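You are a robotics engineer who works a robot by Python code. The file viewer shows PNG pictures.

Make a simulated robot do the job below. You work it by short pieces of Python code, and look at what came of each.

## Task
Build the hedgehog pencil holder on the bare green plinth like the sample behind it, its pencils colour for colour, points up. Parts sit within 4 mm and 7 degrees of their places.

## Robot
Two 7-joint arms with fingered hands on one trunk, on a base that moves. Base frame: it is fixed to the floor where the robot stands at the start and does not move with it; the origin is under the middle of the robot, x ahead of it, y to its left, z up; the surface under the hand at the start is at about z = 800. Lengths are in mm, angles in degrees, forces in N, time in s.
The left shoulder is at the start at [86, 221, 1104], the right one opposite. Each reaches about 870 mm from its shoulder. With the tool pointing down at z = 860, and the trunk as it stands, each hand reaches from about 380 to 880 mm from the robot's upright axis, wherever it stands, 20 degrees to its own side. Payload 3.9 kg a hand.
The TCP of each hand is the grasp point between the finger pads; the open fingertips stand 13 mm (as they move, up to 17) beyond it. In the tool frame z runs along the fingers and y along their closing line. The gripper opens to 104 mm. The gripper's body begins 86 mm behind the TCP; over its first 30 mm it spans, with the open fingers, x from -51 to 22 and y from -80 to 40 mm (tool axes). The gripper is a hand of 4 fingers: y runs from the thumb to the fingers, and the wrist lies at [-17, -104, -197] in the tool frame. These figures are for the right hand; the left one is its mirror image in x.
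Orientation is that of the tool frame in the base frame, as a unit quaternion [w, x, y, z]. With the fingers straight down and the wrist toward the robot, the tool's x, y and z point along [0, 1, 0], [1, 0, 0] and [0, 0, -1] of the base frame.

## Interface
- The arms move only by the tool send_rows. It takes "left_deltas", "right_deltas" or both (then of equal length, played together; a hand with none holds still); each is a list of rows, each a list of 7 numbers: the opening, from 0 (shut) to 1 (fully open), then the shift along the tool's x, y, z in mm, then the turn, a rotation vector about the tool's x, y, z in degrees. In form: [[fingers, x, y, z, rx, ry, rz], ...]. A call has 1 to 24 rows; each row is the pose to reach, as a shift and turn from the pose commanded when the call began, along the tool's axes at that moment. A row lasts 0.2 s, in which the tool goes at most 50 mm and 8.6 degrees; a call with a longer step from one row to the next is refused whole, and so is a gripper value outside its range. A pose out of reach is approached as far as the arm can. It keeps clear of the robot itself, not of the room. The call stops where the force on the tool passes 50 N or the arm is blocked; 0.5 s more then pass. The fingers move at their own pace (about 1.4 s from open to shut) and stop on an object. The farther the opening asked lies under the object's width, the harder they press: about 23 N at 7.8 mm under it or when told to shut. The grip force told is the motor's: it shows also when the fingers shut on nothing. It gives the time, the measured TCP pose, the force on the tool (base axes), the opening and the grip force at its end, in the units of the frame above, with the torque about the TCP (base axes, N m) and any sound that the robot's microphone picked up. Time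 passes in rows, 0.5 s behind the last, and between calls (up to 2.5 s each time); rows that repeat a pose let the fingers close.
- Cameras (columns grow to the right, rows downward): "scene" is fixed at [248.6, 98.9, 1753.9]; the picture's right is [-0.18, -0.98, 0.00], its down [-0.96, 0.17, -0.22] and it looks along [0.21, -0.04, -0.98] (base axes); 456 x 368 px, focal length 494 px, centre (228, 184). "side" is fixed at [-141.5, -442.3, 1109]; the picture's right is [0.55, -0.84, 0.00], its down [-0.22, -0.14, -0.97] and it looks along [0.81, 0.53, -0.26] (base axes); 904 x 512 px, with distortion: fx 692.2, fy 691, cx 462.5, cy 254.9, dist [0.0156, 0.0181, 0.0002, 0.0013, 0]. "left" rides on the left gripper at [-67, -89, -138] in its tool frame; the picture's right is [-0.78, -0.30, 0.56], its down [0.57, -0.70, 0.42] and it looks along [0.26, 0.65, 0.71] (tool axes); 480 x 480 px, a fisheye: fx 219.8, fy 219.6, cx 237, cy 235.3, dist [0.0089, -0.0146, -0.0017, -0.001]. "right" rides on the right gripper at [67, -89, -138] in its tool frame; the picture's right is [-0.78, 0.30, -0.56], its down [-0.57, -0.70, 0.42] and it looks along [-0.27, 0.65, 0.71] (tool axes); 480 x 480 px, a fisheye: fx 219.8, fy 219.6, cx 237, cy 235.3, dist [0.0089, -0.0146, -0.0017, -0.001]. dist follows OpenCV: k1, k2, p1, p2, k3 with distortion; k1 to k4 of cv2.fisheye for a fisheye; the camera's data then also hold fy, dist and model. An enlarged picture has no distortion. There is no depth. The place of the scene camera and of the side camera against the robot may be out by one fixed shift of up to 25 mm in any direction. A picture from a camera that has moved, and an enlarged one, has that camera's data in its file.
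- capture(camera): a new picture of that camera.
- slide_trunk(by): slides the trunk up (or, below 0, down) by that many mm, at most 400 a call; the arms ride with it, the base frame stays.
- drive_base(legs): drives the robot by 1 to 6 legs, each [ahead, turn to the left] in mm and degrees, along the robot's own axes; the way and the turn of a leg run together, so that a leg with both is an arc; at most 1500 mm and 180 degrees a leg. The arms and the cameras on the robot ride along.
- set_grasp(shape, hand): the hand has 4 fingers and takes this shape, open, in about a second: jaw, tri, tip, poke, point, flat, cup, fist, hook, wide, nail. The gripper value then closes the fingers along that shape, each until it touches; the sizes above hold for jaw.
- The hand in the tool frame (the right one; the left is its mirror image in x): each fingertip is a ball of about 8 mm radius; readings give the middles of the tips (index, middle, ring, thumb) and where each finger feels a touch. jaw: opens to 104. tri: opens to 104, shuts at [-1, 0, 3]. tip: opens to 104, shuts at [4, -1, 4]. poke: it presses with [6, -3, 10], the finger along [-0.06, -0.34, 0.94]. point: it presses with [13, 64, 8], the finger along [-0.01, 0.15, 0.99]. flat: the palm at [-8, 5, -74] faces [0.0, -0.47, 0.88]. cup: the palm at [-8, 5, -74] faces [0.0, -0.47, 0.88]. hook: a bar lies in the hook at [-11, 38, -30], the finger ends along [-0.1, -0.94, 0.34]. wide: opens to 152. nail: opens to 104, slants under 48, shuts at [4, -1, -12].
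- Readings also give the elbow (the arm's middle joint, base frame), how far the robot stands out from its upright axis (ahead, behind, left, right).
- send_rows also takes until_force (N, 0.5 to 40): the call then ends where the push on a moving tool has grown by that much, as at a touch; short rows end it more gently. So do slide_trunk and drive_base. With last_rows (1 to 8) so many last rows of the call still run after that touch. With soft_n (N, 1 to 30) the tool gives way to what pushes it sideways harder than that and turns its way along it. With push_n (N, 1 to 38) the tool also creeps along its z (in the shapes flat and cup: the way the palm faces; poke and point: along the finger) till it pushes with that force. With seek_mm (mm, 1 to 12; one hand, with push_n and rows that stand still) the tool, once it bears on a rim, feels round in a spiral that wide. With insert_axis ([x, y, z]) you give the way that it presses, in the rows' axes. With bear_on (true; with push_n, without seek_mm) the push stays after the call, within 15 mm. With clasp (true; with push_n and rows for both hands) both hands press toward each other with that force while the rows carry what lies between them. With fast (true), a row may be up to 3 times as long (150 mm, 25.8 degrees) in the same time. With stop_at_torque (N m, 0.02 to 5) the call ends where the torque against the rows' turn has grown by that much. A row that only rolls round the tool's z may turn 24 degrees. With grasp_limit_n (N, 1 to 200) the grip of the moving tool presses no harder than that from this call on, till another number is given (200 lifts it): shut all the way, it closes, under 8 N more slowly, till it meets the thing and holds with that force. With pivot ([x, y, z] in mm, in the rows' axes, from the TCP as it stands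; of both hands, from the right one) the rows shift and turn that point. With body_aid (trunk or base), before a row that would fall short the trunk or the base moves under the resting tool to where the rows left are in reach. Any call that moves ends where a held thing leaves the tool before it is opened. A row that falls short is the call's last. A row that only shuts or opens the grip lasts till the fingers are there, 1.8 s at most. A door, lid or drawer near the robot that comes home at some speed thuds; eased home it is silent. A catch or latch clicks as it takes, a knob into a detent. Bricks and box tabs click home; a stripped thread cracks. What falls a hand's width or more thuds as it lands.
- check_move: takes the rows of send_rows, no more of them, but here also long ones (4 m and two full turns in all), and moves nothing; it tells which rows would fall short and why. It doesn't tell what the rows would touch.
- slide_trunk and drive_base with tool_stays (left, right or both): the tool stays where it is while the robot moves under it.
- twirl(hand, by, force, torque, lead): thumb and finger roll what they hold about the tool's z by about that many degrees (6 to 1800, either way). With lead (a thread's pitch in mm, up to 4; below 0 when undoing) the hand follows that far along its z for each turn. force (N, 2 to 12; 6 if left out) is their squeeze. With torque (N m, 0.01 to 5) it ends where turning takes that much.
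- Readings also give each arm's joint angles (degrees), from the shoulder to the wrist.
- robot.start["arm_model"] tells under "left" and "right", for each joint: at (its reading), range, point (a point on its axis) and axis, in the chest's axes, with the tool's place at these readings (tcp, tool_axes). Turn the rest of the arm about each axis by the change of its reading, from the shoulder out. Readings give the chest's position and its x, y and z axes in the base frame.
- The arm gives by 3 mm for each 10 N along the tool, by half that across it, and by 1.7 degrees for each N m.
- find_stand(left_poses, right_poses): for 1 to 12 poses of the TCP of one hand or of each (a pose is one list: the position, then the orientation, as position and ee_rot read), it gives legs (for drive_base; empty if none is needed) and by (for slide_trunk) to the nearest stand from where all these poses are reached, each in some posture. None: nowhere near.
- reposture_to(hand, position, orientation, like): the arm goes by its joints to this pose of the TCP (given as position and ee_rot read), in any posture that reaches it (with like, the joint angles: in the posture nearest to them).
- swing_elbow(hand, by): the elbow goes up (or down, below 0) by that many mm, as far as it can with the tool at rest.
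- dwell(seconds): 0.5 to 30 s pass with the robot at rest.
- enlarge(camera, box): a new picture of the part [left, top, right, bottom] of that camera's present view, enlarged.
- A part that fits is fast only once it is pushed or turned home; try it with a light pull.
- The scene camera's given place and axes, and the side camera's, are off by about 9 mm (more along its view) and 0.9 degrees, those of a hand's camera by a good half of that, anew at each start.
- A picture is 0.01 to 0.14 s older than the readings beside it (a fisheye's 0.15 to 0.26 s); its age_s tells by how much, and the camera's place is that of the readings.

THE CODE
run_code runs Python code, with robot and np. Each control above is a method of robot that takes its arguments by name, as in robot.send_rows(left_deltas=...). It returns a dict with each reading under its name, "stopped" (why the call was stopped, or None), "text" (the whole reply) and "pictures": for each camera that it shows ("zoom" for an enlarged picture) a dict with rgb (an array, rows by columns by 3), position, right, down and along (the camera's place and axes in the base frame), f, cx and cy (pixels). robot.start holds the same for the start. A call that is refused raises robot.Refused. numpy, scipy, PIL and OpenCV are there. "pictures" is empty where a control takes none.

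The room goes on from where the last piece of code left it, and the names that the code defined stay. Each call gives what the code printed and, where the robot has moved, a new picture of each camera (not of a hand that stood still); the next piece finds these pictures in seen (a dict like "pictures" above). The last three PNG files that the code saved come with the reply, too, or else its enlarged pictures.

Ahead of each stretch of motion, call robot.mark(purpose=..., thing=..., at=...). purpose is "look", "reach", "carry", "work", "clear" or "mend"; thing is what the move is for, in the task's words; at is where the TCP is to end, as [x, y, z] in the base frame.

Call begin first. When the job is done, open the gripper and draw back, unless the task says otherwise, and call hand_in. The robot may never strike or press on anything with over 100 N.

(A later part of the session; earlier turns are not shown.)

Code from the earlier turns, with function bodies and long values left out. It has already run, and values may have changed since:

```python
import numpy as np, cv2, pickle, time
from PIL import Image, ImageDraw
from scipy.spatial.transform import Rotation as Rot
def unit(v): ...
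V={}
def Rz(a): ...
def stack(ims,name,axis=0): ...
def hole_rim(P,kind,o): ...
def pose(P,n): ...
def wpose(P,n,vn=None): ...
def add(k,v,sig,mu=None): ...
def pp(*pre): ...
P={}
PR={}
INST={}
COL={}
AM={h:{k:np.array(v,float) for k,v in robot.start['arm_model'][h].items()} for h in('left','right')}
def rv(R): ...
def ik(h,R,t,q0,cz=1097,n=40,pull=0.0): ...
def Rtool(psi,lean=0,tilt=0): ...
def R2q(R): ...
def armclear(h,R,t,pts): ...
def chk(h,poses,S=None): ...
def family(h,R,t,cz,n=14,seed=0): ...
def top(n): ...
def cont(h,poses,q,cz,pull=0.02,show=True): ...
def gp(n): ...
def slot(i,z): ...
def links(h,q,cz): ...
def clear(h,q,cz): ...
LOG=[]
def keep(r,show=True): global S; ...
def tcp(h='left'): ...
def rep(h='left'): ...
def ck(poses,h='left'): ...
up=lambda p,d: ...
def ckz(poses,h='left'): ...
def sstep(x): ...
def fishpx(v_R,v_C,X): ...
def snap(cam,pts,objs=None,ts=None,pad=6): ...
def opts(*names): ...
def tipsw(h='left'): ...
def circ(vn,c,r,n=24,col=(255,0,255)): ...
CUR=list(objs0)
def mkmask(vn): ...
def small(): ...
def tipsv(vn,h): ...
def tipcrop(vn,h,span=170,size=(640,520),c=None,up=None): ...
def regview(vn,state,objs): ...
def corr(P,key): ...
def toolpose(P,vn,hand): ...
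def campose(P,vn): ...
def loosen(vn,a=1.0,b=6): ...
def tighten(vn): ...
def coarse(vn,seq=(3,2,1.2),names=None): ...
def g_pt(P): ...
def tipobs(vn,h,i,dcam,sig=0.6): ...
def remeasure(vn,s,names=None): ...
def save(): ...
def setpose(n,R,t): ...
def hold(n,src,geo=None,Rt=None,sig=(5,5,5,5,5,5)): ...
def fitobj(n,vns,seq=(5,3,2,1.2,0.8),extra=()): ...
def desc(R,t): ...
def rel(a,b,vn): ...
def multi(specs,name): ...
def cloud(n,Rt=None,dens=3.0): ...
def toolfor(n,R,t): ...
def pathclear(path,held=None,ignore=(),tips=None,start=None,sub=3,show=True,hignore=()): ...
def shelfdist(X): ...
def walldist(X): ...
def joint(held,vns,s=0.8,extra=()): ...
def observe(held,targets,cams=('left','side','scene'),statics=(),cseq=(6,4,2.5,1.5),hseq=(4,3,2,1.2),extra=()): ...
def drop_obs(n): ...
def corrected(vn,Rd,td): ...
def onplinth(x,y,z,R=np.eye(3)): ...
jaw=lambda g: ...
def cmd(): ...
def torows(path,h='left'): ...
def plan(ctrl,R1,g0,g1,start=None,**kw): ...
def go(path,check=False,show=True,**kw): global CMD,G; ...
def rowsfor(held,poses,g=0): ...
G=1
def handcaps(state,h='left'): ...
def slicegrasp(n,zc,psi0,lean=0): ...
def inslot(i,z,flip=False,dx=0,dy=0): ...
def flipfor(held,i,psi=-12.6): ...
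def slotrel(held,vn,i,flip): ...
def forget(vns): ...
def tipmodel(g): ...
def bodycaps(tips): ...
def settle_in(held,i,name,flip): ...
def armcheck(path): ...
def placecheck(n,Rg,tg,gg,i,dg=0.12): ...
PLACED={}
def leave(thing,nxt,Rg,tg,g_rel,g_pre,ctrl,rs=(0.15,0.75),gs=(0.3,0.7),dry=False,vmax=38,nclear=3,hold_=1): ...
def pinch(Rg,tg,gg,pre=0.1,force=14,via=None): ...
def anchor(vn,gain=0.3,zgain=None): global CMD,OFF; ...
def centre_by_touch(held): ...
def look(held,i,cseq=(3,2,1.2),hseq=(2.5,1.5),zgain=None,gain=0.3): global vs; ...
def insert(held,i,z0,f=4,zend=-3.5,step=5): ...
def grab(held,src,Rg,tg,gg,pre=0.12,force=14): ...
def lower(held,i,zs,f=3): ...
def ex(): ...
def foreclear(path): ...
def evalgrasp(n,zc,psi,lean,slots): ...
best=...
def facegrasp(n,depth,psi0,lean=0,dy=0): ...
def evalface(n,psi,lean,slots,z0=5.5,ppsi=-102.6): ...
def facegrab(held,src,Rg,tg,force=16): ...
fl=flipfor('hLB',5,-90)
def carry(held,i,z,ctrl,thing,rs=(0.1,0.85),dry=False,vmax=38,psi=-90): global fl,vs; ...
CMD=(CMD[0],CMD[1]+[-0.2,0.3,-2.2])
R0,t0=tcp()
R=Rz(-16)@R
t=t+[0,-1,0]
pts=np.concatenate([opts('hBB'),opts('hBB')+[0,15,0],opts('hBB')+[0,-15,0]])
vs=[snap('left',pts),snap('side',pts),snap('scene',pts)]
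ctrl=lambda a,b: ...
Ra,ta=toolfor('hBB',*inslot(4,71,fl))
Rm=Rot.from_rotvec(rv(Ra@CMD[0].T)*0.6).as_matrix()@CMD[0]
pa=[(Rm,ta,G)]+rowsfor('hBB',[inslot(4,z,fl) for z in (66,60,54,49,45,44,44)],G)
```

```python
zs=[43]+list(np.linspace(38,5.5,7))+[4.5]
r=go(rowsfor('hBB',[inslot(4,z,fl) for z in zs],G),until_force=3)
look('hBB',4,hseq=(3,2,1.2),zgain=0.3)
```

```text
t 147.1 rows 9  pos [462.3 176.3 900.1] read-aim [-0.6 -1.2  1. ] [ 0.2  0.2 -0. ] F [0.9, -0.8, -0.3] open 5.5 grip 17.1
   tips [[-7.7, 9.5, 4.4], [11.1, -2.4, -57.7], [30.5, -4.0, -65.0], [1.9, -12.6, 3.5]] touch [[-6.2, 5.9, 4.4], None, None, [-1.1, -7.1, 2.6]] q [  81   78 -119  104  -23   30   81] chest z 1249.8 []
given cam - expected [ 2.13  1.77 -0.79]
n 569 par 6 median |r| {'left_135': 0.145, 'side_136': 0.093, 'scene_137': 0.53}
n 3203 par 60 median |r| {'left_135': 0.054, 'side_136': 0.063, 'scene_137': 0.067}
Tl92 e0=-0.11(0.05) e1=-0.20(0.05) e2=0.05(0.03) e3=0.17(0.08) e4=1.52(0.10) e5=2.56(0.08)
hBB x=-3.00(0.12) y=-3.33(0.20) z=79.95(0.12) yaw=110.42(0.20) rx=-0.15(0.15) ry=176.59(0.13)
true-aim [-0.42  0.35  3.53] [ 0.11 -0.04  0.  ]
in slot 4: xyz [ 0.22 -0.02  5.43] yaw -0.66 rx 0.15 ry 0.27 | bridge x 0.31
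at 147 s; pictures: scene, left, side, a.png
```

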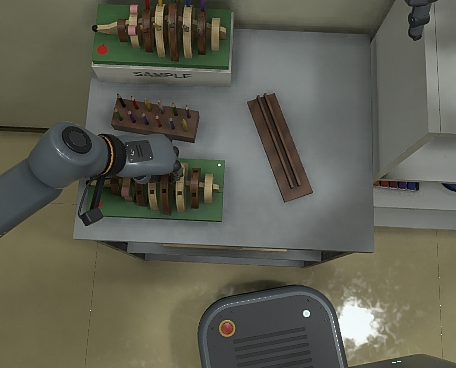

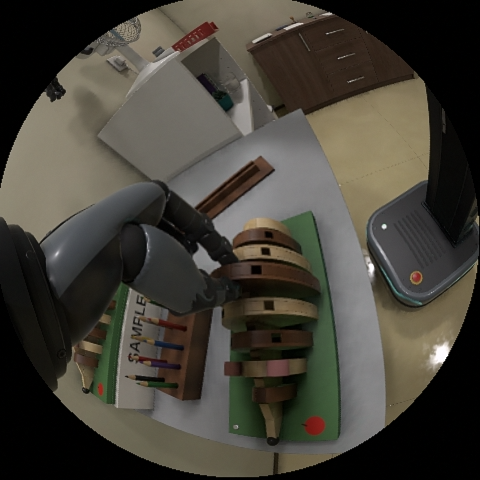

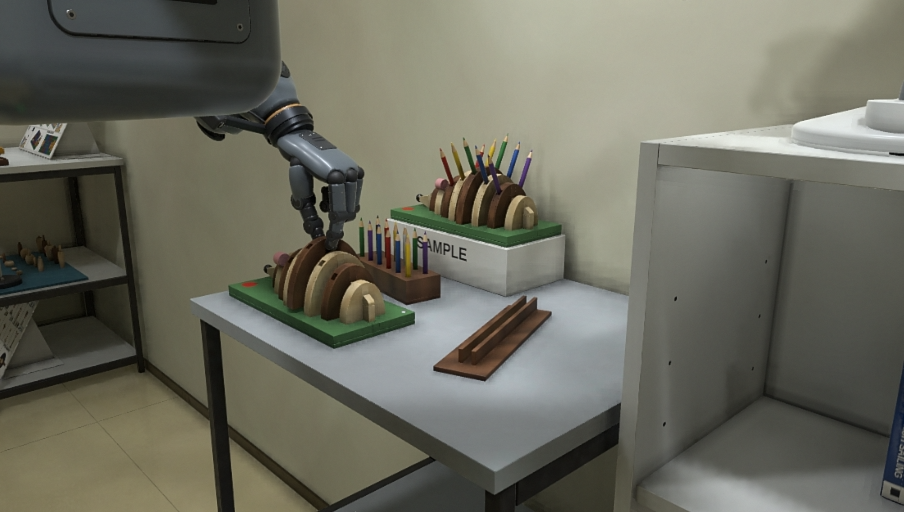

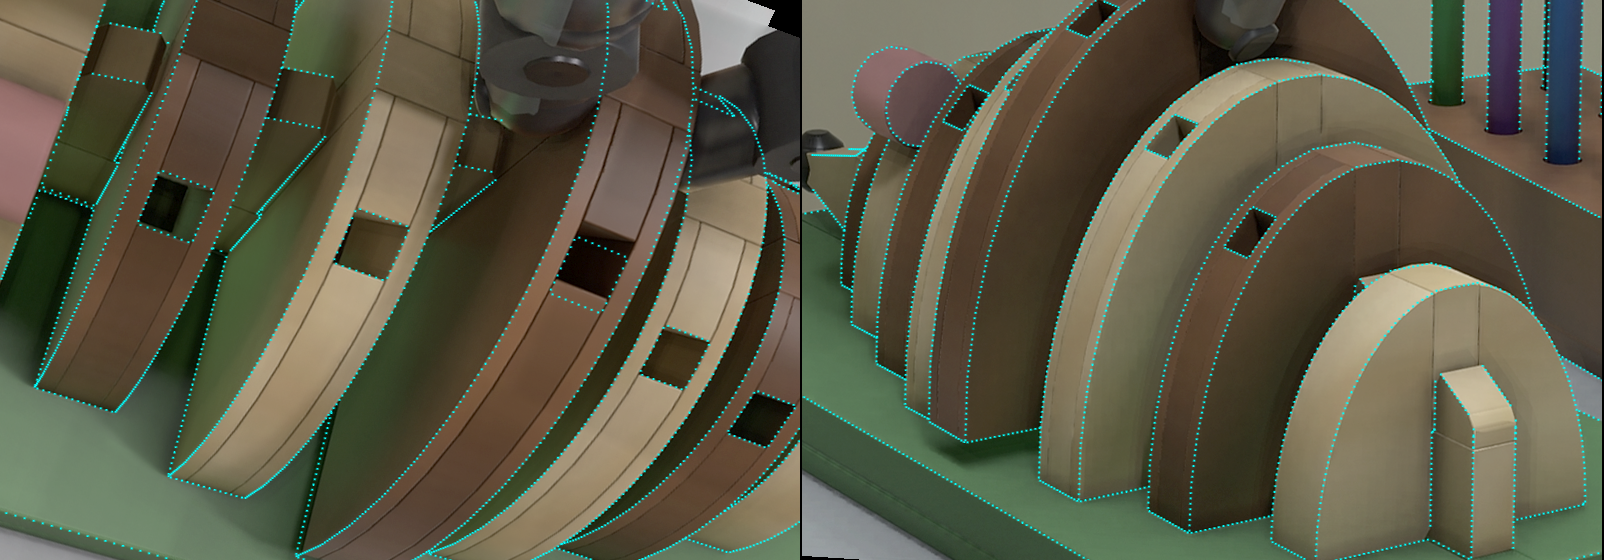

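```python
pp('pe','ho','mid','light','big','sl'); print([k for k in P if k.endswith('.y0')], [ (k,INST[k].get('kind')) for k in ('H2','H3','H5','H6','hBB')])
for n in CUR:
    if n.startswith('p') and n!='plinth': print(n,COL.get(n) if isinstance(COL,dict) else '',desc(*wpose(P,n)))
for n in CUR:
    if n.startswith('x_p'): print(n,INST[n].get('parent'),desc(*pose(P,n)))
R0,t0=tcp(); caps=bodycaps(S['left_fingertips'])
pts=np.array([R0@c[k]+t0 for c in caps[:13] for k in (0,1)])
vh=snap('side',pts,pad=15); c=V[vh].crop(t0+[0,0,40],150,(1100,1000)); segs=[]
for a,b,r,nm in caps[:13]: segs+=circ(vh,R0@a+t0,r)+circ(vh,R0@b+t0,r,col=(0,255,0))
c.show('h1',segs=segs,gamma=0.5,grid=0)
```

```text
pe r=3.48(0.02) L=90.00(0.00) c=14.00(0.00)
ho w=8.04(0.07) x=8.04(0.07) an=24.00(0.00)
mid a=38.91(0.04) h=61.89(0.06) y0=21.55(0.06)
light a=46.99(0.06) h=71.83(0.09) y0=20.62(0.09)
big a=54.95(0.05) h=81.83(0.07) y0=19.68(0.09)
sl t=13.89(0.02) w=9.64(0.08) hs=20.14(0.11)
['mid.y0', 'light.y0', 'big.y0'] [('H2', 'mid'), ('H3', 'light'), ('H5', 'light'), ('H6', 'mid'), ('hBB', 'big')]
p00 green xyz [607.3  250.17 805.99] yaw -109.77 rx 0.05 ry -0.03
p01 purple xyz [598.5  225.62 805.99] yaw -109.77 rx 0.03 ry -0.20
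p02 blue xyz [589.7  201.07 805.99] yaw -109.77 rx 0.11 ry -0.19
p03 red xyz [580.82 176.52 805.99] yaw -109.77 rx 0.09 ry -0.24
p04 blue xyz [572.1  152.1  805.99] yaw -109.77 rx 0.10 ry -0.20
p05 yellow xyz [563.   127.68 805.99] yaw -109.77 rx -0.20 ry -0.17
p10 black xyz [633.7  240.86 805.99] yaw -109.77 rx -0.20 ry -0.06
p11 red xyz [624.89 216.15 805.99] yaw -109.77 rx 0.04 ry -0.09
p12 yellow xyz [616.07 191.67 805.99] yaw -109.77 rx 0.02 ry -0.05
p13 white xyz [607.07 167.1  805.99] yaw -109.77 rx 0.04 ry -0.12
p14 green xyz [598.36 142.72 805.99] yaw -109.77 rx -0.12 ry -0.10
p15 purple xyz [589.81 118.28 805.99] yaw -109.77 rx 0.12 ry 0.01
x_p2n x_s2 xyz [  0.18 -12.66  27.61] yaw 0.00 rx 22.77 ry -0.32
x_p2f x_s2 xyz [-0.1  12.15 27.61] yaw -0.00 rx -23.60 ry 0.12
x_p3n x_s3 xyz [  0.1  -13.22  39.37] yaw -0.00 rx 23.38 ry -0.16
x_p3f x_s3 xyz [-0.06 12.71 39.37] yaw -0.00 rx -23.81 ry 0.00
x_p4n x_s4 xyz [  0.02 -13.14  50.73] yaw 0.00 rx 23.88 ry -0.06
x_p4f x_s4 xyz [-0.09 13.31 50.73] yaw -0.00 rx -23.75 ry 0.01
x_p5n x_s5 xyz [  0.12 -12.85  39.37] yaw 0.00 rx 23.68 ry -0.12
x_p5f x_s5 xyz [-0.11 12.56 39.37] yaw -0.00 rx -23.80 ry 0.11
x_p6n x_s6 xyz [ -0.05 -11.93  27.61] yaw 0.00 rx 23.78 ry 0.04
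x_p6f x_s6 xyz [ 0.   11.71 27.61] yaw -0.00 rx -23.89 ry -0.00
at 147 s; pictures: h1.png
```

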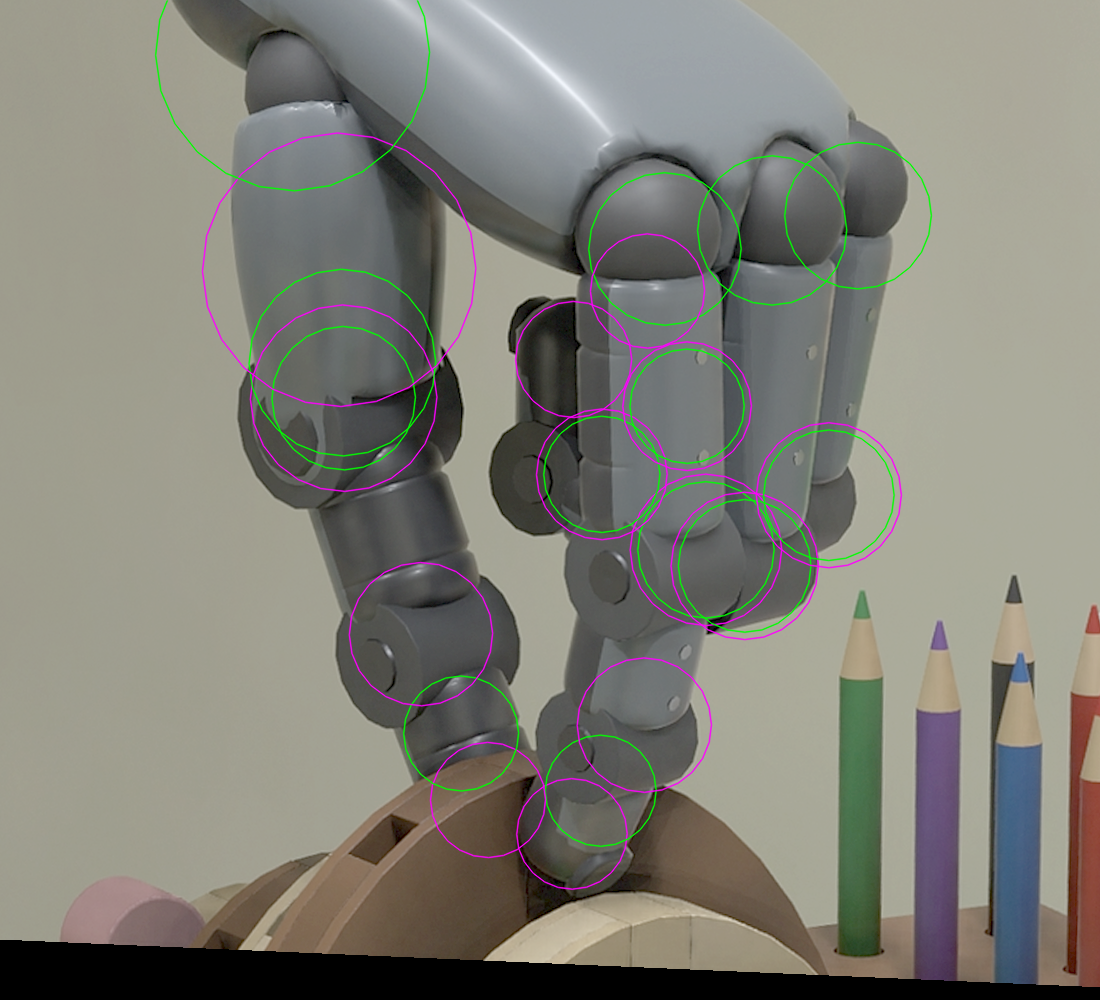

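```python
src18='''
DP=19.0
def penframe():
    T=tipmodel(0.03); m=(T[0]+T[3])/2; Y=unit(T[0]-T[3]); Zt=unit(np.array([0,0,1.])-Y*Y[2]); return m,np.array([np.cross(Y,Zt),Y,Zt]).T
def align(A):
    A=unit(A); ax=np.cross([0,0,1.],A); s=np.linalg.norm(ax)
    return np.eye(3) if s<1e-9 else Rot.from_rotvec(ax/s*np.arctan2(s,A[2])).as_matrix()
def pentool(B,A,psi,lean,dp=None):
    m,F=penframe(); R=align(A)@Rtool(psi,lean)@F.T
    return R,B+A*(P['pe.L']-(dp or DP))-R@m
def holepose(i,sg):
    """rim centre and outward axis of a hole; sg=-1 near the robot, +1 far"""
    n=PLACED[i]; R,t=wpose(P,n); y,z=hole_rim(P,INST[n]['kind'],0); an=np.radians(P['ho.an']); s=sg*np.sign(R[0,1])
    return R@np.array([0,s*y,z])+t,R@np.array([0,s*np.sin(an),np.cos(an)])
def seated(i,sg):
    C,A=holepose(i,sg); return C-A*P['ho.d'],A
def penpts(B,A):
    s=np.r_[np.arange(10,76,3.),np.arange(76,90.1,1.)]*P['pe.L']/90; return B+A*s[:,None],np.interp(s,[P['pe.L']-14,P['pe.L']],[3.5,0.3])
def handpts(g):
    caps=bodycaps(tipmodel(g)); C=np.concatenate([a+(b-a)*np.linspace(0,1,7)[:,None] for a,b,r,_ in caps])
    return C,np.repeat([c[2]+(1.5 if c[3] in('index','thumb') else 0) for c in caps],7),np.repeat([c[3] for c in caps],7)
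def penclear(R,t,g,pens,who=False):
    if not pens: return (99,'') if who else 99
    C,r,nm=handpts(g); C=C@R.T+t; X=[penpts(*p) for p in pens]; Y=np.concatenate([x[0] for x in X]); q=np.concatenate([x[1] for x in X])
    D=np.linalg.norm(C[:,None]-Y[None],axis=2)-r[:,None]-q[None]; k=np.unravel_index(D.argmin(),D.shape)
    return (D.min(),nm[k[0]]) if who else D.min()
def inblock(n):
    R,t=wpose(P,n); return t,R[:,2]
'''
exec(src18); open('lib18.py','w').write(src18); add('ho.d',25.4,0)
settle_in('hBB',4,'H4',fl); print(PLACED)
for i in range(2,7):
    for sg in(-1,1): C,A=holepose(i,sg); print(i,sg,np.round(C,1),np.round(A,3))
PS=list(range(-100,51,15)); print('psi line',PS)
for lean in (0,15):
  print('lean',lean)
  for sg in(-1,1):
    for i in (2,3,4,5,6):
        for lab,js in (('nose-side',[j for j in range(2,i)]),('tail-side',[j for j in range(i+1,7)])):
            if not js: continue
            pens=[seated(j,s) for j in js for s in(-1,1)]+[seated(i,-sg)]; B,A=seated(i,sg)
            print(sg,i,lab,[int(round(penclear(*pentool(B,A,ps,lean),0.14,pens))) for ps in PS])
```

```text
{2: 'H2', 1: 'H1', 0: 'H0', 7: 'H7', 6: 'H6', 5: 'H5', 3: 'H3', 4: 'H4'}
2 -1 [447.7 230.1 868.2] [-0.39  0.09  0.92]
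2 1 [491.  220.5 868.1] [ 0.4  -0.09  0.91]
3 -1 [441.7 205.5 880. ] [-0.4   0.08  0.91]
3 1 [486.7 196.2 880. ] [ 0.4  -0.08  0.91]
4 -1 [435.8 181.7 891.3] [-0.4   0.09  0.91]
4 1 [481.6 171.5 891.2] [ 0.4  -0.09  0.91]
5 -1 [431.1 156.8 880. ] [-0.4   0.09  0.91]
5 1 [475.9 147.1 880. ] [ 0.4  -0.08  0.91]
6 -1 [426.4 132.3 868.3] [-0.39  0.09  0.91]
6 1 [469.6 122.5 868.2] [ 0.4  -0.09  0.91]
psi line [-100, -85, -70, -55, -40, -25, -10, 5, 20, 35, 50]
lean 0
-1 2 tail-side [-11, -5, 2, 7, 11, 15, 18, 15, 9, 3, -3]
-1 3 nose-side [-2, 1, 5, 8, 12, 16, 19, 16, 13, 9, 4]
-1 3 tail-side [-11, -5, 2, 6, 10, 14, 17, 14, 9, 3, -3]
-1 4 nose-side [-3, 0, 3, 7, 11, 15, 18, 15, 11, 8, 3]
-1 4 tail-side [1, 5, 9, 13, 17, 18, 14, 10, 6, 2, -2]
-1 5 nose-side [-3, 3, 8, 10, 8, 5, 2, -2, -3, -4, -10]
-1 5 tail-side [1, 5, 9, 13, 16, 17, 14, 10, 6, 2, -2]
-1 6 nose-side [-3, 3, 8, 9, 7, 4, -3, -2, -3, -4, -10]
1 2 tail-side [-3, 3, 7, 11, 15, 17, 13, 7, 1, -5, -11]
1 3 nose-side [1, 4, 8, 12, 16, 18, 15, 11, 7, 2, -2]
1 3 tail-side [-3, 4, 8, 12, 16, 17, 14, 8, 2, -5, -11]
1 4 nose-side [2, 5, 9, 13, 17, 19, 15, 12, 8, 2, -2]
1 4 tail-side [-3, 0, 4, 8, 11, 15, 18, 15, 11, 7, 3]
1 5 nose-side [-11, -4, 2, 7, 10, 9, 6, 3, -1, -3, -2]
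1 5 tail-side [-2, 1, 5, 9, 12, 16, 19, 15, 11, 8, 3]
1 6 nose-side [-11, -4, 2, 8, 10, 8, 6, -1, -1, -4, -3]
lean 15
-1 2 tail-side [-11, -9, -2, 4, 10, 15, 17, 11, 5, -1, -8]
-1 3 nose-side [-2, 1, 4, 8, 12, 16, 19, 17, 13, 9, 5]
-1 3 tail-side [-11, -9, -3, 4, 10, 14, 17, 11, 5, -1, -7]
-1 4 nose-side [-3, 0, 3, 7, 11, 15, 18, 15, 12, 8, 4]
-1 4 tail-side [0, 5, 9, 13, 17, 18, 14, 9, 4, 0, -3]
-1 5 nose-side [0, 4, 8, 12, 16, 14, 10, 5, 2, 0, -6]
-1 5 tail-side [0, 5, 9, 12, 16, 17, 14, 9, 4, -1, -4]
-1 6 nose-side [0, 4, 8, 12, 15, 13, 9, 4, 1, 0, -6]
1 2 tail-side [-7, -1, 5, 11, 15, 15, 10, 3, -3, -9, -10]
1 3 nose-side [1, 4, 8, 12, 16, 18, 15, 11, 7, 3, -1]
1 3 tail-side [-7, -1, 6, 12, 16, 16, 10, 4, -3, -9, -11]
1 4 nose-side [2, 5, 9, 13, 16, 19, 16, 12, 8, 4, 0]
1 4 tail-side [-3, -1, 3, 8, 11, 15, 18, 15, 11, 5, 1]
1 5 nose-side [-6, -1, 3, 7, 11, 15, 15, 11, 6, 2, 1]
1 5 tail-side [-2, 0, 4, 9, 12, 16, 19, 15, 11, 5, 1]
1 6 nose-side [-6, 0, 4, 7, 11, 15, 15, 11, 6, 2, 1]
at 147 s; pictures: none, as the robot has not moved
```

```python
ALLP=['p%d%d'%(r,i) for r in(0,1) for i in range(6)]
PS=np.arange(-80,41,5); CL={}
for lean in (0,10,18):
    for n in ALLP:
        B,A=inblock(n)
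        for ps in PS:
            R,t=pentool(B,np.array([0,0,1.]),ps,lean)
            for k in ALLP:
                if k!=n: CL[lean,n,ps,k]=penclear(R,t,0.12,[inblock(k)]) if np.linalg.norm(inblock(k)[0]-B)<70 else 40
for lean in (0,10,18):
    print('lean',lean,list(PS))
    for n in('p02','p12'): print(n,[int(round(min(CL[lean,n,ps,k] for k in ALLP if k!=n))) for ps in PS])
import functools
USE=[n for n in ALLP if COL[n] not in('black','white')]
for lean in (0,10,18):
  for lo,hi in((-55,5),(-70,20),(-80,40)):
    @functools.lru_cache(None)
    def best(rem):
        todo=[n for n in rem if n in USE]
        if not todo: return (99,0,())
        out=None
        for n in todo:
            rest=tuple(k for k in rem if k!=n)
            c,ps=max((min(CL[lean,n,ps,k] for k in rest),ps) for ps in PS if lo<=ps<=hi)
            b=best(rest); cand=(min(round(c,1),b[0]),b[1]+min(c,14),((n,COL[n],int(ps),round(c,1)),)+b[2])
            if out is None or cand[:2]>out[:2]: out=cand
        return out
    b=best(tuple(ALLP)); print(lean,lo,hi,b[0],[(x[0],x[2],float(x[3])) for x in b[2]])
```

```text
lean 0 [np.int64(-80), np.int64(-75), np.int64(-70), np.int64(-65), np.int64(-60), np.int64(-55), np.int64(-50), np.int64(-45), np.int64(-40), np.int64(-35), np.int64(-30), np.int64(-25), np.int64(-20), np.int64(-15), np.int64(-10), np.int64(-5), np.int64(0), np.int64(5), np.int64(10), np.int64(15), np.int64(20), np.int64(25), np.int64(30), np.int64(35), np.int64(40)]
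p02 [0, -1, 0, 1, 2, 0, -2, -5, -7, -9, -9, -8, -6, -4, -1, 1, 2, 0, 0, 0, 1, 2, 0, -2, -4]
p12 [1, 1, 2, 2, 1, -1, -3, -5, -7, -8, -8, -7, -5, -3, 0, 2, 2, 1, 1, 1, 2, 2, 0, -2, -4]
lean 10 [np.int64(-80), np.int64(-75), np.int64(-70), np.int64(-65), np.int64(-60), np.int64(-55), np.int64(-50), np.int64(-45), np.int64(-40), np.int64(-35), np.int64(-30), np.int64(-25), np.int64(-20), np.int64(-15), np.int64(-10), np.int64(-5), np.int64(0), np.int64(5), np.int64(10), np.int64(15), np.int64(20), np.int64(25), np.int64(30), np.int64(35), np.int64(40)]
p02 [2, 1, 0, 0, 1, 2, 1, -2, -4, -6, -8, -9, -8, -6, -4, -2, 0, 2, 2, 1, 0, -1, -3, -5, -7]
p12 [0, 1, 2, 0, -3, -5, -7, -9, -10, -9, -6, -4, -2, 0, 1, 0, -1, 0, 0, 2, 1, -1, -3, -5, -7]
lean 18 [np.int64(-80), np.int64(-75), np.int64(-70), np.int64(-65), np.int64(-60), np.int64(-55), np.int64(-50), np.int64(-45), np.int64(-40), np.int64(-35), np.int64(-30), np.int64(-25), np.int64(-20), np.int64(-15), np.int64(-10), np.int64(-5), np.int64(0), np.int64(5), np.int64(10), np.int64(15), np.int64(20), np.int64(25), np.int64(30), np.int64(35), np.int64(40)]
p02 [2, 3, 1, 0, 0, 1, 2, 1, -1, -4, -6, -8, -9, -8, -6, -4, -2, 0, 2, 1, -1, -3, -5, -7, -9]
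p12 [0, 1, -1, -3, -5, -8, -10, -11, -9, -7, -4, -2, 0, -1, -2, -3, -2, -1, 1, 1, -1, -3, -5, -7, -9]
0 -55 5 2.0 [('p00', 5, 5.2), ('p11', 0, 2.0), ('p02', 5, 5.1), ('p12', -35, 13.4), ('p01', -55, 13.2), ('p15', 5, 5.4), ('p05', -55, 11.9), ('p03', 5, 5.0), ('p14', 5, 5.4), ('p04', -55, 13.2)]
0 -70 20 6.3 [('p15', 10, 6.8), ('p04', -70, 6.3), ('p05', -70, 15.8), ('p14', -30, 15.5), ('p03', -70, 6.3), ('p12', 10, 6.8), ('p02', -20, 9.3), ('p11', 10, 6.7), ('p01', -50, 11.7), ('p00', 20, 9.7)]
0 -80 40 6.6 [('p00', 10, 6.8), ('p11', -75, 6.6), ('p01', -20, 9.4), ('p12', -75, 6.8), ('p15', 10, 6.8), ('p02', -25, 16.8), ('p05', -55, 11.9), ('p14', 10, 6.8), ('p04', -55, 11.6), ('p03', 40, 14.4)]
10 -55 5 2.7 [('p15', 5, 6.1), ('p05', -40, 15.5), ('p14', 5, 6.1), ('p03', -55, 2.7), ('p04', -55, 19.7), ('p12', 5, 6.2), ('p02', -25, 14.1), ('p11', 5, 6.2), ('p00', -55, 3.0), ('p01', -55, 19.7)]
10 -70 20 6.2 [('p15', 15, 8.4), ('p05', -40, 15.5), ('p14', 15, 8.4), ('p04', -40, 15.2), ('p03', -70, 8.0), ('p12', 5, 6.2), ('p02', -25, 14.1), ('p11', 15, 8.5), ('p01', -35, 15.2), ('p00', -70, 9.3)]
10 -80 40 6.2 [('p15', 15, 8.4), ('p05', -40, 15.5), ('p14', 15, 8.4), ('p04', -40, 15.2), ('p03', -70, 8.0), ('p12', 5, 6.2), ('p02', -25, 14.1), ('p11', 15, 8.5), ('p01', -35, 15.2), ('p00', 40, 14.6)]
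18 -55 5 5.1 [('p15', 5, 6.1), ('p05', -30, 17.7), ('p14', 5, 6.1), ('p03', -55, 5.1), ('p12', 5, 5.6), ('p02', -20, 13.9), ('p11', 5, 6.2), ('p00', -55, 5.4), ('p01', -50, 23.9), ('p04', -55, 25.0)]
18 -70 20 5.6 [('p05', -65, 8.5), ('p15', -25, 18.4), ('p04', -65, 8.3), ('p14', -25, 18.4), ('p03', -65, 8.1), ('p12', 5, 5.6), ('p02', -20, 13.9), ('p11', 15, 8.4), ('p01', -30, 17.4), ('p00', -70, 9.9)]
18 -80 40 5.6 [('p05', -65, 8.5), ('p15', -25, 18.4), ('p04', -65, 8.3), ('p14', -25, 18.4), ('p03', -65, 8.1), ('p12', 5, 5.6), ('p02', -20, 13.9), ('p11', 15, 8.4), ('p01', -30, 17.4), ('p00', 40, 14.3)]
at 147 s; pictures: none, as the robot has not moved
```

```python
print(AM['left']['range'].tolist())
LEAN=10; Z=np.array([0,0,1.])
SEQ=[('p15',10,6,-1),('p05',-35,3,-1),('p14',10,4,-1),('p04',-35,5,-1),('p03',-68,2,-1),('p12',6,3,1),('p02',-25,5,1),('p11',10,2,1),('p01',-30,6,1),('p00',-65,4,1)]
rem=list(ALLP); done=[]; q=np.array(S['left_joint angles']); cz=S['chest position'][2]
for n,ps,i,sg in SEQ:
    rem.remove(n); B,A=inblock(n)
    cs=[(p_,round(min(penclear(*pentool(B+Z*dz,Z,p_,LEAN),0.12,[inblock(k) for k in rem]) for dz in(0,5,10)),1)) for p_ in (ps-10,ps-5,ps,ps+5,ps+10)]
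    R,t=pentool(B,Z,ps,LEAN); q,e,pts=ik('left',R,t,q,cz,n=60,pull=0.02); print(n,COL[n],cs,'err %.1f'%e,np.round(q).astype(int))
    B,A=seated(i,sg); cs=[(p_,round(penclear(*pentool(B,A,p_,LEAN),0.16,done),1)) for p_ in(-50,-40,-30,-20,-10,0,10)]
    R,t=pentool(B,A,-25,LEAN); q,e,pts=ik('left',R,t,q,cz,n=60,pull=0.02); print('    ->',i,sg,cs,'err %.1f'%e,np.round(q).astype(int),np.round(pts[3])); done.append((B,A))
```

```text
[[-66.0, 170.0], [-23.0, 147.0], [-147.0, 147.0], [2.0, 144.0], [-164.0, 164.0], [-115.0, 115.0], [-172.0, 172.0]]
p15 purple [(0, np.float64(4.8)), (5, np.float64(6.1)), (10, np.float64(7.3)), (15, np.float64(8.4)), (20, np.float64(7.5))] err 0.0 [  90   39 -118  103   49  -76  130]
    -> 6 -1 [(-50, 99), (-40, 99), (-30, 99), (-20, 99), (-10, 99), (0, 99), (10, 99)] err 0.0 [  65   64 -129  136  -32  -92  128] [ 276.  437. 1216.]
p05 yellow [(-45, np.float64(14.3)), (-40, np.float64(15.5)), (-35, np.float64(15.2)), (-30, np.float64(14.6)), (-25, np.float64(14.2))] err 0.0 [  76   61 -112  114   12  -50   99]
    -> 3 -1 [(-50, np.float64(55.3)), (-40, np.float64(59.9)), (-30, np.float64(63.3)), (-20, np.float64(60.8)), (-10, np.float64(56.0)), (0, np.float64(51.1)), (10, np.float64(46.3))] err 0.0 [  44   86 -108  137  -43  -71  123] [ 168.  499. 1237.]
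p14 green [(0, np.float64(4.8)), (5, np.float64(6.1)), (10, np.float64(7.2)), (15, np.float64(8.4)), (20, np.float64(7.5))] err 0.0 [ 60  44 -86 100  27 -90 109]
    -> 4 -1 [(-50, np.float64(8.5)), (-40, np.float64(11.2)), (-30, np.float64(13.9)), (-20, np.float64(16.4)), (-10, np.float64(18.8)), (0, np.float64(16.8)), (10, np.float64(14.3))] err 0.0 [  38   83 -100  140  -41  -74  117] [ 167.  497. 1216.]
p04 blue [(-45, np.float64(14.0)), (-40, np.float64(15.2)), (-35, np.float64(15.0)), (-30, np.float64(14.3)), (-25, np.float64(14.0))] err 0.0 [ 58  65 -92 113  12 -51  84]
    -> 5 -1 [(-50, np.float64(13.8)), (-40, np.float64(13.8)), (-30, np.float64(12.2)), (-20, np.float64(10.1)), (-10, np.float64(7.2)), (0, np.float64(3.9)), (10, np.float64(1.0))] err 0.0 [ 27  75 -90 137 -42 -77 110] [ 160.  489. 1168.]
p03 red [(-78, np.float64(6.1)), (-73, np.float64(7.3)), (-68, np.float64(8.3)), (-63, np.float64(6.2)), (-58, np.float64(4.0))] err 0.0 [  71   72 -108  105   12  -10   66]
    -> 2 -1 [(-50, np.float64(8.2)), (-40, np.float64(11.7)), (-30, np.float64(14.5)), (-20, np.float64(17.1)), (-10, np.float64(18.7)), (0, np.float64(14.9)), (10, np.float64(10.9))] err 0.0 [  6  86 -67 133 -46 -59 116] [  98.  509. 1205.]
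p12 yellow [(-4, np.float64(3.8)), (1, np.float64(5.2)), (6, np.float64(6.5)), (11, np.float64(5.2)), (16, np.float64(3.1))] err 0.0 [ 40  43 -63  97  12 -86  88]
    -> 3 1 [(-50, np.float64(54.8)), (-40, np.float64(53.8)), (-30, np.float64(53.1)), (-20, np.float64(52.9)), (-10, np.float64(53.2)), (0, np.float64(52.8)), (10, np.float64(52.9))] err 0.0 [ 41  62 -58 121  44 -85  57] [ 241.  445. 1156.]
p02 blue [(-35, np.float64(9.8)), (-30, np.float64(11.9)), (-25, np.float64(14.1)), (-20, np.float64(12.4)), (-15, np.float64(10.2))] err 0.0 [ 32  58 -60 110  12 -61  67]
    -> 5 1 [(-50, np.float64(33.4)), (-40, np.float64(33.8)), (-30, np.float64(30.8)), (-20, np.float64(27.0)), (-10, np.float64(24.3)), (0, np.float64(23.0)), (10, np.float64(23.2))] err 0.0 [ 45  56 -63 122  42 -89  64] [ 266.  422. 1150.]
p11 red [(0, np.float64(4.9)), (5, np.float64(6.2)), (10, np.float64(7.3)), (15, np.float64(8.5)), (20, np.float64(7.5))] err 0.0 [ 44  46 -66  96  16 -86  93]
    -> 2 1 [(-50, np.float64(13.2)), (-40, np.float64(15.8)), (-30, np.float64(18.1)), (-20, np.float64(14.9)), (-10, np.float64(11.0)), (0, np.float64(7.0)), (10, np.float64(2.8))] err 0.0 [ 43  66 -62 120  45 -79  58] [ 236.  457. 1178.]
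p01 purple [(-40, np.float64(15.2)), (-35, np.float64(15.2)), (-30, np.float64(14.6)), (-25, np.float64(14.2)), (-20, np.float64(12.5))] err 0.0 [ 34  64 -62 109  16 -51  64]
    -> 6 1 [(-50, np.float64(9.0)), (-40, np.float64(11.8)), (-30, np.float64(14.6)), (-20, np.float64(13.6)), (-10, np.float64(11.9)), (0, np.float64(9.6)), (10, np.float64(6.4))] err 0.0 [ 49  53 -68 121  41 -89  68] [ 281.  407. 1150.]
p00 green [(-75, np.float64(10.7)), (-70, np.float64(9.3)), (-65, np.float64(7.3)), (-60, np.float64(5.1)), (-55, np.float64(3.0))] err 0.0 [ 46  74 -73 104  59 -20   9]
    -> 4 1 [(-50, np.float64(9.0)), (-40, np.float64(11.8)), (-30, np.float64(14.5)), (-20, np.float64(17.1)), (-10, np.float64(15.7)), (0, np.float64(13.0)), (10, np.float64(10.2))] err 0.0 [ 50  63 -66 123  47 -84  64] [ 264.  439. 1185.]
at 147 s; pictures: none, as the robot has not moved
```

```python
print({k:v for k,v in S.items() if 'stand' in k or 'chest' in k or 'out' in k})
def ckp(poses):
    return robot.check_move(left_deltas=torows([(R,t,0.1) for R,t in poses]))['text'].split('left fingertips')[0][:420]
up_=(CMD[0],CMD[1]+[0,0,60])
for n,ps,i,sg in SEQ[:6]:
    B,A=inblock(n); Bh,Ah=seated(i,sg)
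    for pp_ in(-25,-45):
        poses=[up_,pentool(B+Z*40,Z,ps,LEAN),pentool(B,Z,ps,LEAN),pentool(B+Z*110,Z,ps,LEAN),pentool(Bh+Ah*55,Ah,pp_,LEAN),pentool(Bh,Ah,pp_,LEAN)]
        print(n,i,sg,pp_,ckp(poses))
```

```text
{"left joints allow a turn about the tool's z of": [360.0, -160.0], 'stands out': [652.0, 235.0, 538.0, 528.0], 'chest position': [0.5, -0.6, 1249.8], 'chest axes': [[1.0, 0.0, -0.0003], [0.0, 1.0, 0.0], [0.0003, 0.0, 1.0]]}
p15 6 -1 -25 every row is in reach

p15 6 -1 -45 left hand would fall short: row 5 (row 5: joint 4 at its end (1 is at the shoulder); short by 14.0 mm and 4.0 degrees; another posture of the arm reaches the last pose; with body_aid the robot looks for a place from which the rows are in reach)

p05 3 -1 -25 left hand would fall short: row 5 (row 5: joint 3, 4 at its end (1 is at the shoulder); short by 68.0 mm and 10.0 degrees; another posture of the arm reaches the last pose; with body_aid the robot looks for a place from which the rows are in reach)

p05 3 -1 -45 every row is in reach

p14 4 -1 -25 left hand would fall short: row 5 (row 5: joint 4 at its end (1 is at the shoulder); short by 87.0 mm and 19.0 degrees; another posture of the arm reaches the last pose; with body_aid the robot looks for a place from which the rows are in reach)

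p14 4 -1 -45 left hand would fall short: row 5 (row 5: joint 3, 4 at its end (1 is at the shoulder); short by 79.0 mm and 22.0 degrees; another posture of the arm reaches the last pose; with body_aid the robot looks for a place from which the rows are in reach)

p04 5 -1 -25 left hand would fall short: row 5, 6 (row 5: joint 3, 4 at its end (1 is at the shoulder); short by 75.0 mm and 11.0 degrees; another posture of the arm reaches the last pose; with body_aid the robot looks for a place from which the rows are in reach)

p04 5 -1 -45 left hand would fall short: row 5 (row 5: joint 3, 4 at its end (1 is at the shoulder); short by 52.0 mm and 8.0 degrees; another posture of the arm reaches the last pose; with body_aid the robot looks for a place from which the rows are in reach)

p03 2 -1 -25 every row is in reach

p03 2 -1 -45 every row is in reach

p12 3 1 -25 every row is in reach

p12 3 1 -45 every row is in reach
at 147 s; pictures: scene, side
```

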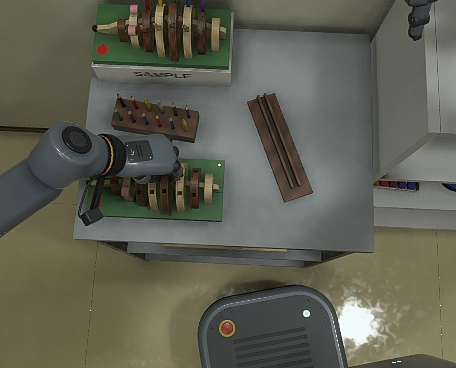

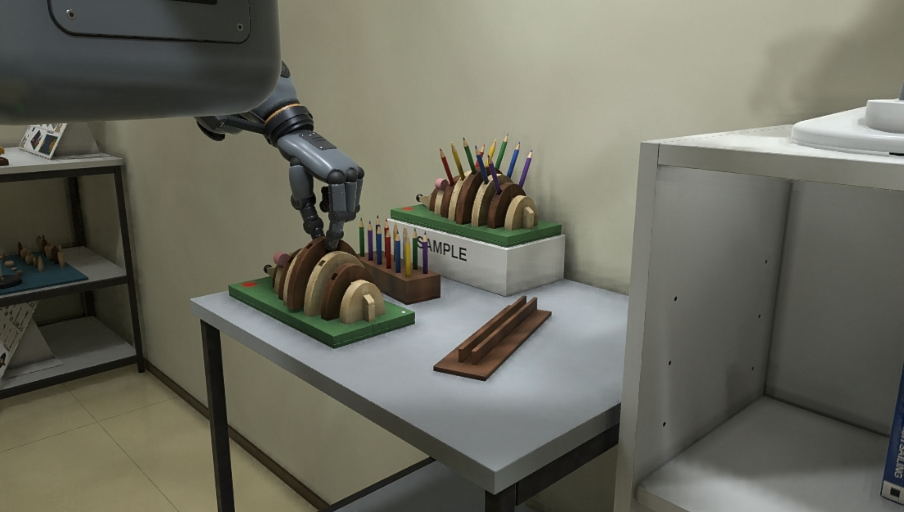

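```python
poses=[]
for i in (2,4,6):
    Bh,Ah=seated(i,-1)
    for d in (0,70): R,t=pentool(Bh+Ah*d,Ah,-30,LEAN); poses.append([float(x) for x in t]+[float(x) for x in R2q(R)])
for n,ps in (('p15',10),('p11',10),('p00',-70)):
    R,t=pentool(inblock(n)[0],Z,ps,LEAN); poses.append([float(x) for x in t]+[float(x) for x in R2q(R)])
r=robot.find_stand(left_poses=poses); print({k:v for k,v in r.items() if k!='pictures'})
print([k for k in robot.start.keys()]); print(robot.start['text'][:1500])
for L in LOG[:3]: print(L['chest position'], L['text'][:300])
for dz,dx in((0,0),(60,0),(100,0),(140,0),(0,80),(0,120)):
    out=[]
    for i in (2,4,6):
        Bh,Ah=seated(i,-1); R,t=pentool(Bh+Ah*50,Ah,-30,LEAN); q,e,pts=ik('left',R,t+[dx,0,0],[50,75,-100,130,-30,-70,110],cz+dz,n=80,pull=0.02); out.append((round(e,1),np.round(q).astype(int).tolist()))
    print(dz,dx,out)
```

```text
{'stopped': None, 'text': 'legs: [[0.0, -15.0]]\nby: 100.0', 'legs': [[0.0, -15.0]], 'by': 100.0}
['stopped', 'text', 't', 'left_position', 'left_ee_rot', 'left_wrist_force', 'left_wrist_torque', 'left_opening', 'left_gripper_force', 'left_shape', 'left_fingertips', 'left_joint angles', 'left_elbow', 'right_position', 'right_ee_rot', 'right_wrist_force', 'right_wrist_torque', 'right_opening', 'right_gripper_force', 'right_shape', 'right_fingertips', 'right_joint angles', 'right_elbow', 'trunk travel left (down, up)', 'robot x, y, heading', 'stands out', 'chest position', 'chest axes', 'pictures', 'arm_model']
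t: 0.0
left_position: [541.7, 271.8, 1119.9]
left_ee_rot: [0.0, 0.707, 0.707, 0.0]
left_wrist_force: [-0.1, 0.0, 0.1]
left_wrist_torque: [0.03, 0.01, 0.02]
left_opening: 103.5
left_gripper_force: 0.1
left_shape: jaw
left_fingertips: [[-11.7, 59.5, 3.7], [10.4, 59.2, 3.7], [34.0, 60.0, -0.1], [0.2, -60.1, 0.7]]
left_joint angles: [50.6, 72.4, -11.2, 120.5, 73.0, -101.4, 46.5]
left_elbow: [233.7, 471.2, 1093.7]
right_position: [573.3, -181.4, 1049.0]
right_ee_rot: [-0.002, 0.707, 0.707, 0.002]
right_wrist_force: [0.1, 0.8, 0.4]
right_wrist_torque: [0.0, 0.0, 0.01]
right_opening: 103.5
right_gripper_force: 0.1
right_shape: jaw
right_fingertips: [[11.9, 58.4, 3.4], [-10.8, 59.9, 3.2], [-34.5, 58.0, 0.5], [0.4, -59.6, 0.6]]
right_joint angles: [89.5, 83.3, -71.1, 124.3, 75.9, -73.1, 65.8]
right_elbow: [234.2, -458.1, 1198.6]
trunk travel left (down, up): [-550.0, 390.0]
robot x, y, heading: [0.9, 2.2, 0.0]
stands out: [652.0, 235.0, 548.0, 527.0]
chest position: [-0.1, 0.3, 1097.0]
chest axes: [[1.0, 0.0, -0.0002], [0.0, 1.0, 0.0], [0.0002, 0.0, 1.0]]
[0.1, 0.0, 1239.4] t: 2.7
left_position: [541.6, 272.0, 1120.1]
left_ee_rot: [0.0, 0.707, 0.707, 0.0]
left_wrist_force: [0.0, -0.4, -0.3]
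left_wrist_torque: [0.0, 0.01, 0.0]
left_opening: 103.5
left_gripper_force: 0.0
left_shape: jaw
left_fingertips: [[-11.7, 59.5, 3.7], [10.4, 59.2, 3.7], [34.0, 60.0, -0.1], [0.2, -6
[0.3, -0.2, 1239.4] t: 5.9
left_position: [524.0, -45.4, 891.2]
left_ee_rot: [0.001, 0.998, 0.056, 0.0]
left_wrist_force: [0.4, 0.3, 0.2]
left_wrist_torque: [-0.01, -0.01, 0.0]
left_opening: 32.6
left_gripper_force: 0.0
left_shape: jaw
left_fingertips: [[-9.3, 23.2, 3.7], [11.1, 23.5, 3.8], [32.4, 25.9, -0.1], [-0.5, -
[0.2, -0.2, 1239.4] t: 8.8
left_position: [519.9, -48.5, 837.1]
left_ee_rot: [0.0, 0.998, 0.061, 0.0]
left_wrist_force: [0.1, 0.5, 0.4]
left_wrist_torque: [0.0, -0.04, -0.03]
left_opening: 3.7
left_gripper_force: 16.3
left_shape: jaw
left_fingertips: [[-8.7, 10.1, 3.3], [11.3, 10.2, 3.9], [29.8, 8.8, 0.5], [0.0, -10.1,
0 0 [(np.float64(0.0), [34, 102, -97, 142, -50, -59, 124]), (np.float64(87.5), [36, 96, -98, 143, -44, -68, 114]), (np.float64(26.7), [31, 78, -95, 143, -44, -79, 105])]
60 0 [(np.float64(0.0), [30, 91, -96, 132, -54, -61, 126]), (np.float64(0.0), [30, 85, -97, 138, -49, -69, 116]), (np.float64(0.0), [28, 71, -97, 134, -48, -77, 110])]
100 0 [(np.float64(0.0), [27, 85, -96, 124, -56, -62, 128]), (np.float64(0.0), [28, 80, -97, 131, -52, -69, 119]), (np.float64(0.0), [26, 67, -97, 126, -51, -76, 113])]
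140 0 [(np.float64(0.0), [25, 79, -96, 116, -59, -62, 131]), (np.float64(0.0), [26, 74, -97, 123, -54, -69, 121]), (np.float64(0.0), [24, 63, -97, 118, -53, -74, 117])]
0 80 [(np.float64(0.0), [42, 94, -92, 133, -37, -53, 120]), (np.float64(0.0), [44, 89, -92, 140, -30, -62, 111]), (np.float64(0.0), [42, 75, -92, 137, -30, -72, 106])]
0 120 [(np.float64(0.0), [45, 90, -90, 127, -32, -50, 117]), (np.float64(0.0), [48, 85, -90, 134, -25, -59, 109]), (np.float64(0.0), [46, 73, -90, 131, -25, -68, 106])]
at 147 s; pictures: scene, side
```

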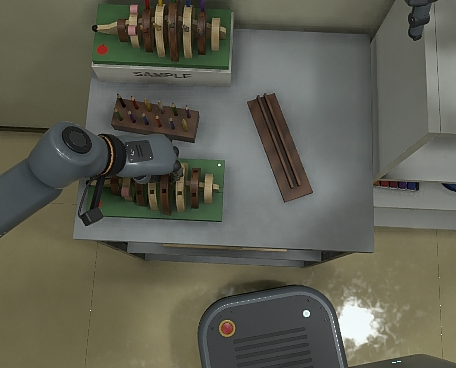

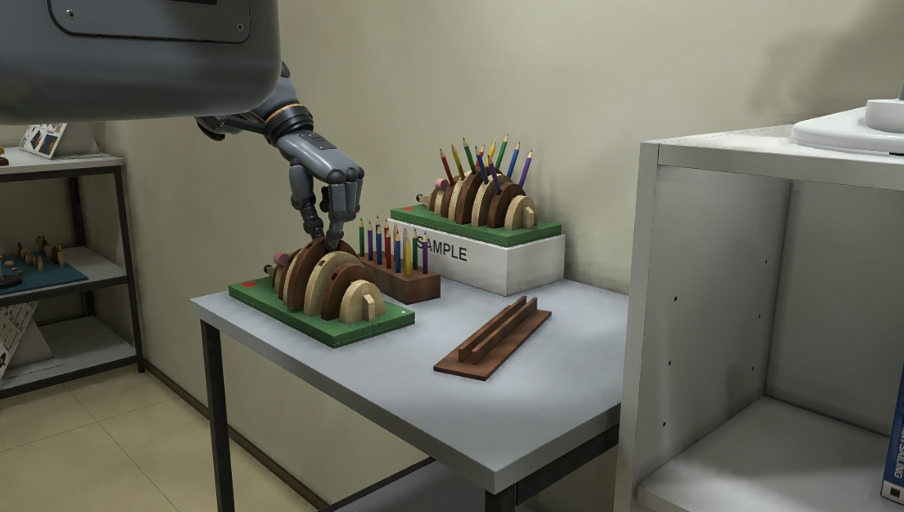

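```python
print(S['trunk travel left (down, up)'],S['right_position'],S['right_elbow'],S['right_joint angles'])
pr=robot.capture(camera='right')['pictures']['right']; pl=robot.capture(camera='left')['pictures']['left']
def ann(p):
    a=np.array(Image.fromarray(p['rgb']).resize((960,960),Image.LANCZOS)).copy()
    for x in range(0,480,40):
        cv2.putText(a,str(x),(2*x+2,12),0,0.4,(255,255,0),1); cv2.putText(a,str(x),(2,2*x-2),0,0.4,(255,255,0),1)
        for y in range(0,480,40): cv2.drawMarker(a,(2*x,2*y),(255,255,0),0,5,1)
    return a
stack([ann(pr),ann(pl)],'s2',1); print(pr['position'],pl['position'])
```

```text
[-702.0, 238.0] [574.8, -181.9, 1192.9] [232.7, -455.8, 1349.4] [88.8, 83.4, -71.5, 124.7, 74.9, -72.5, 66.3]
[ 485.5 -115.5 1331.2] [ 388.   263.8 1034. ]
at 147 s; pictures: s2.png
```

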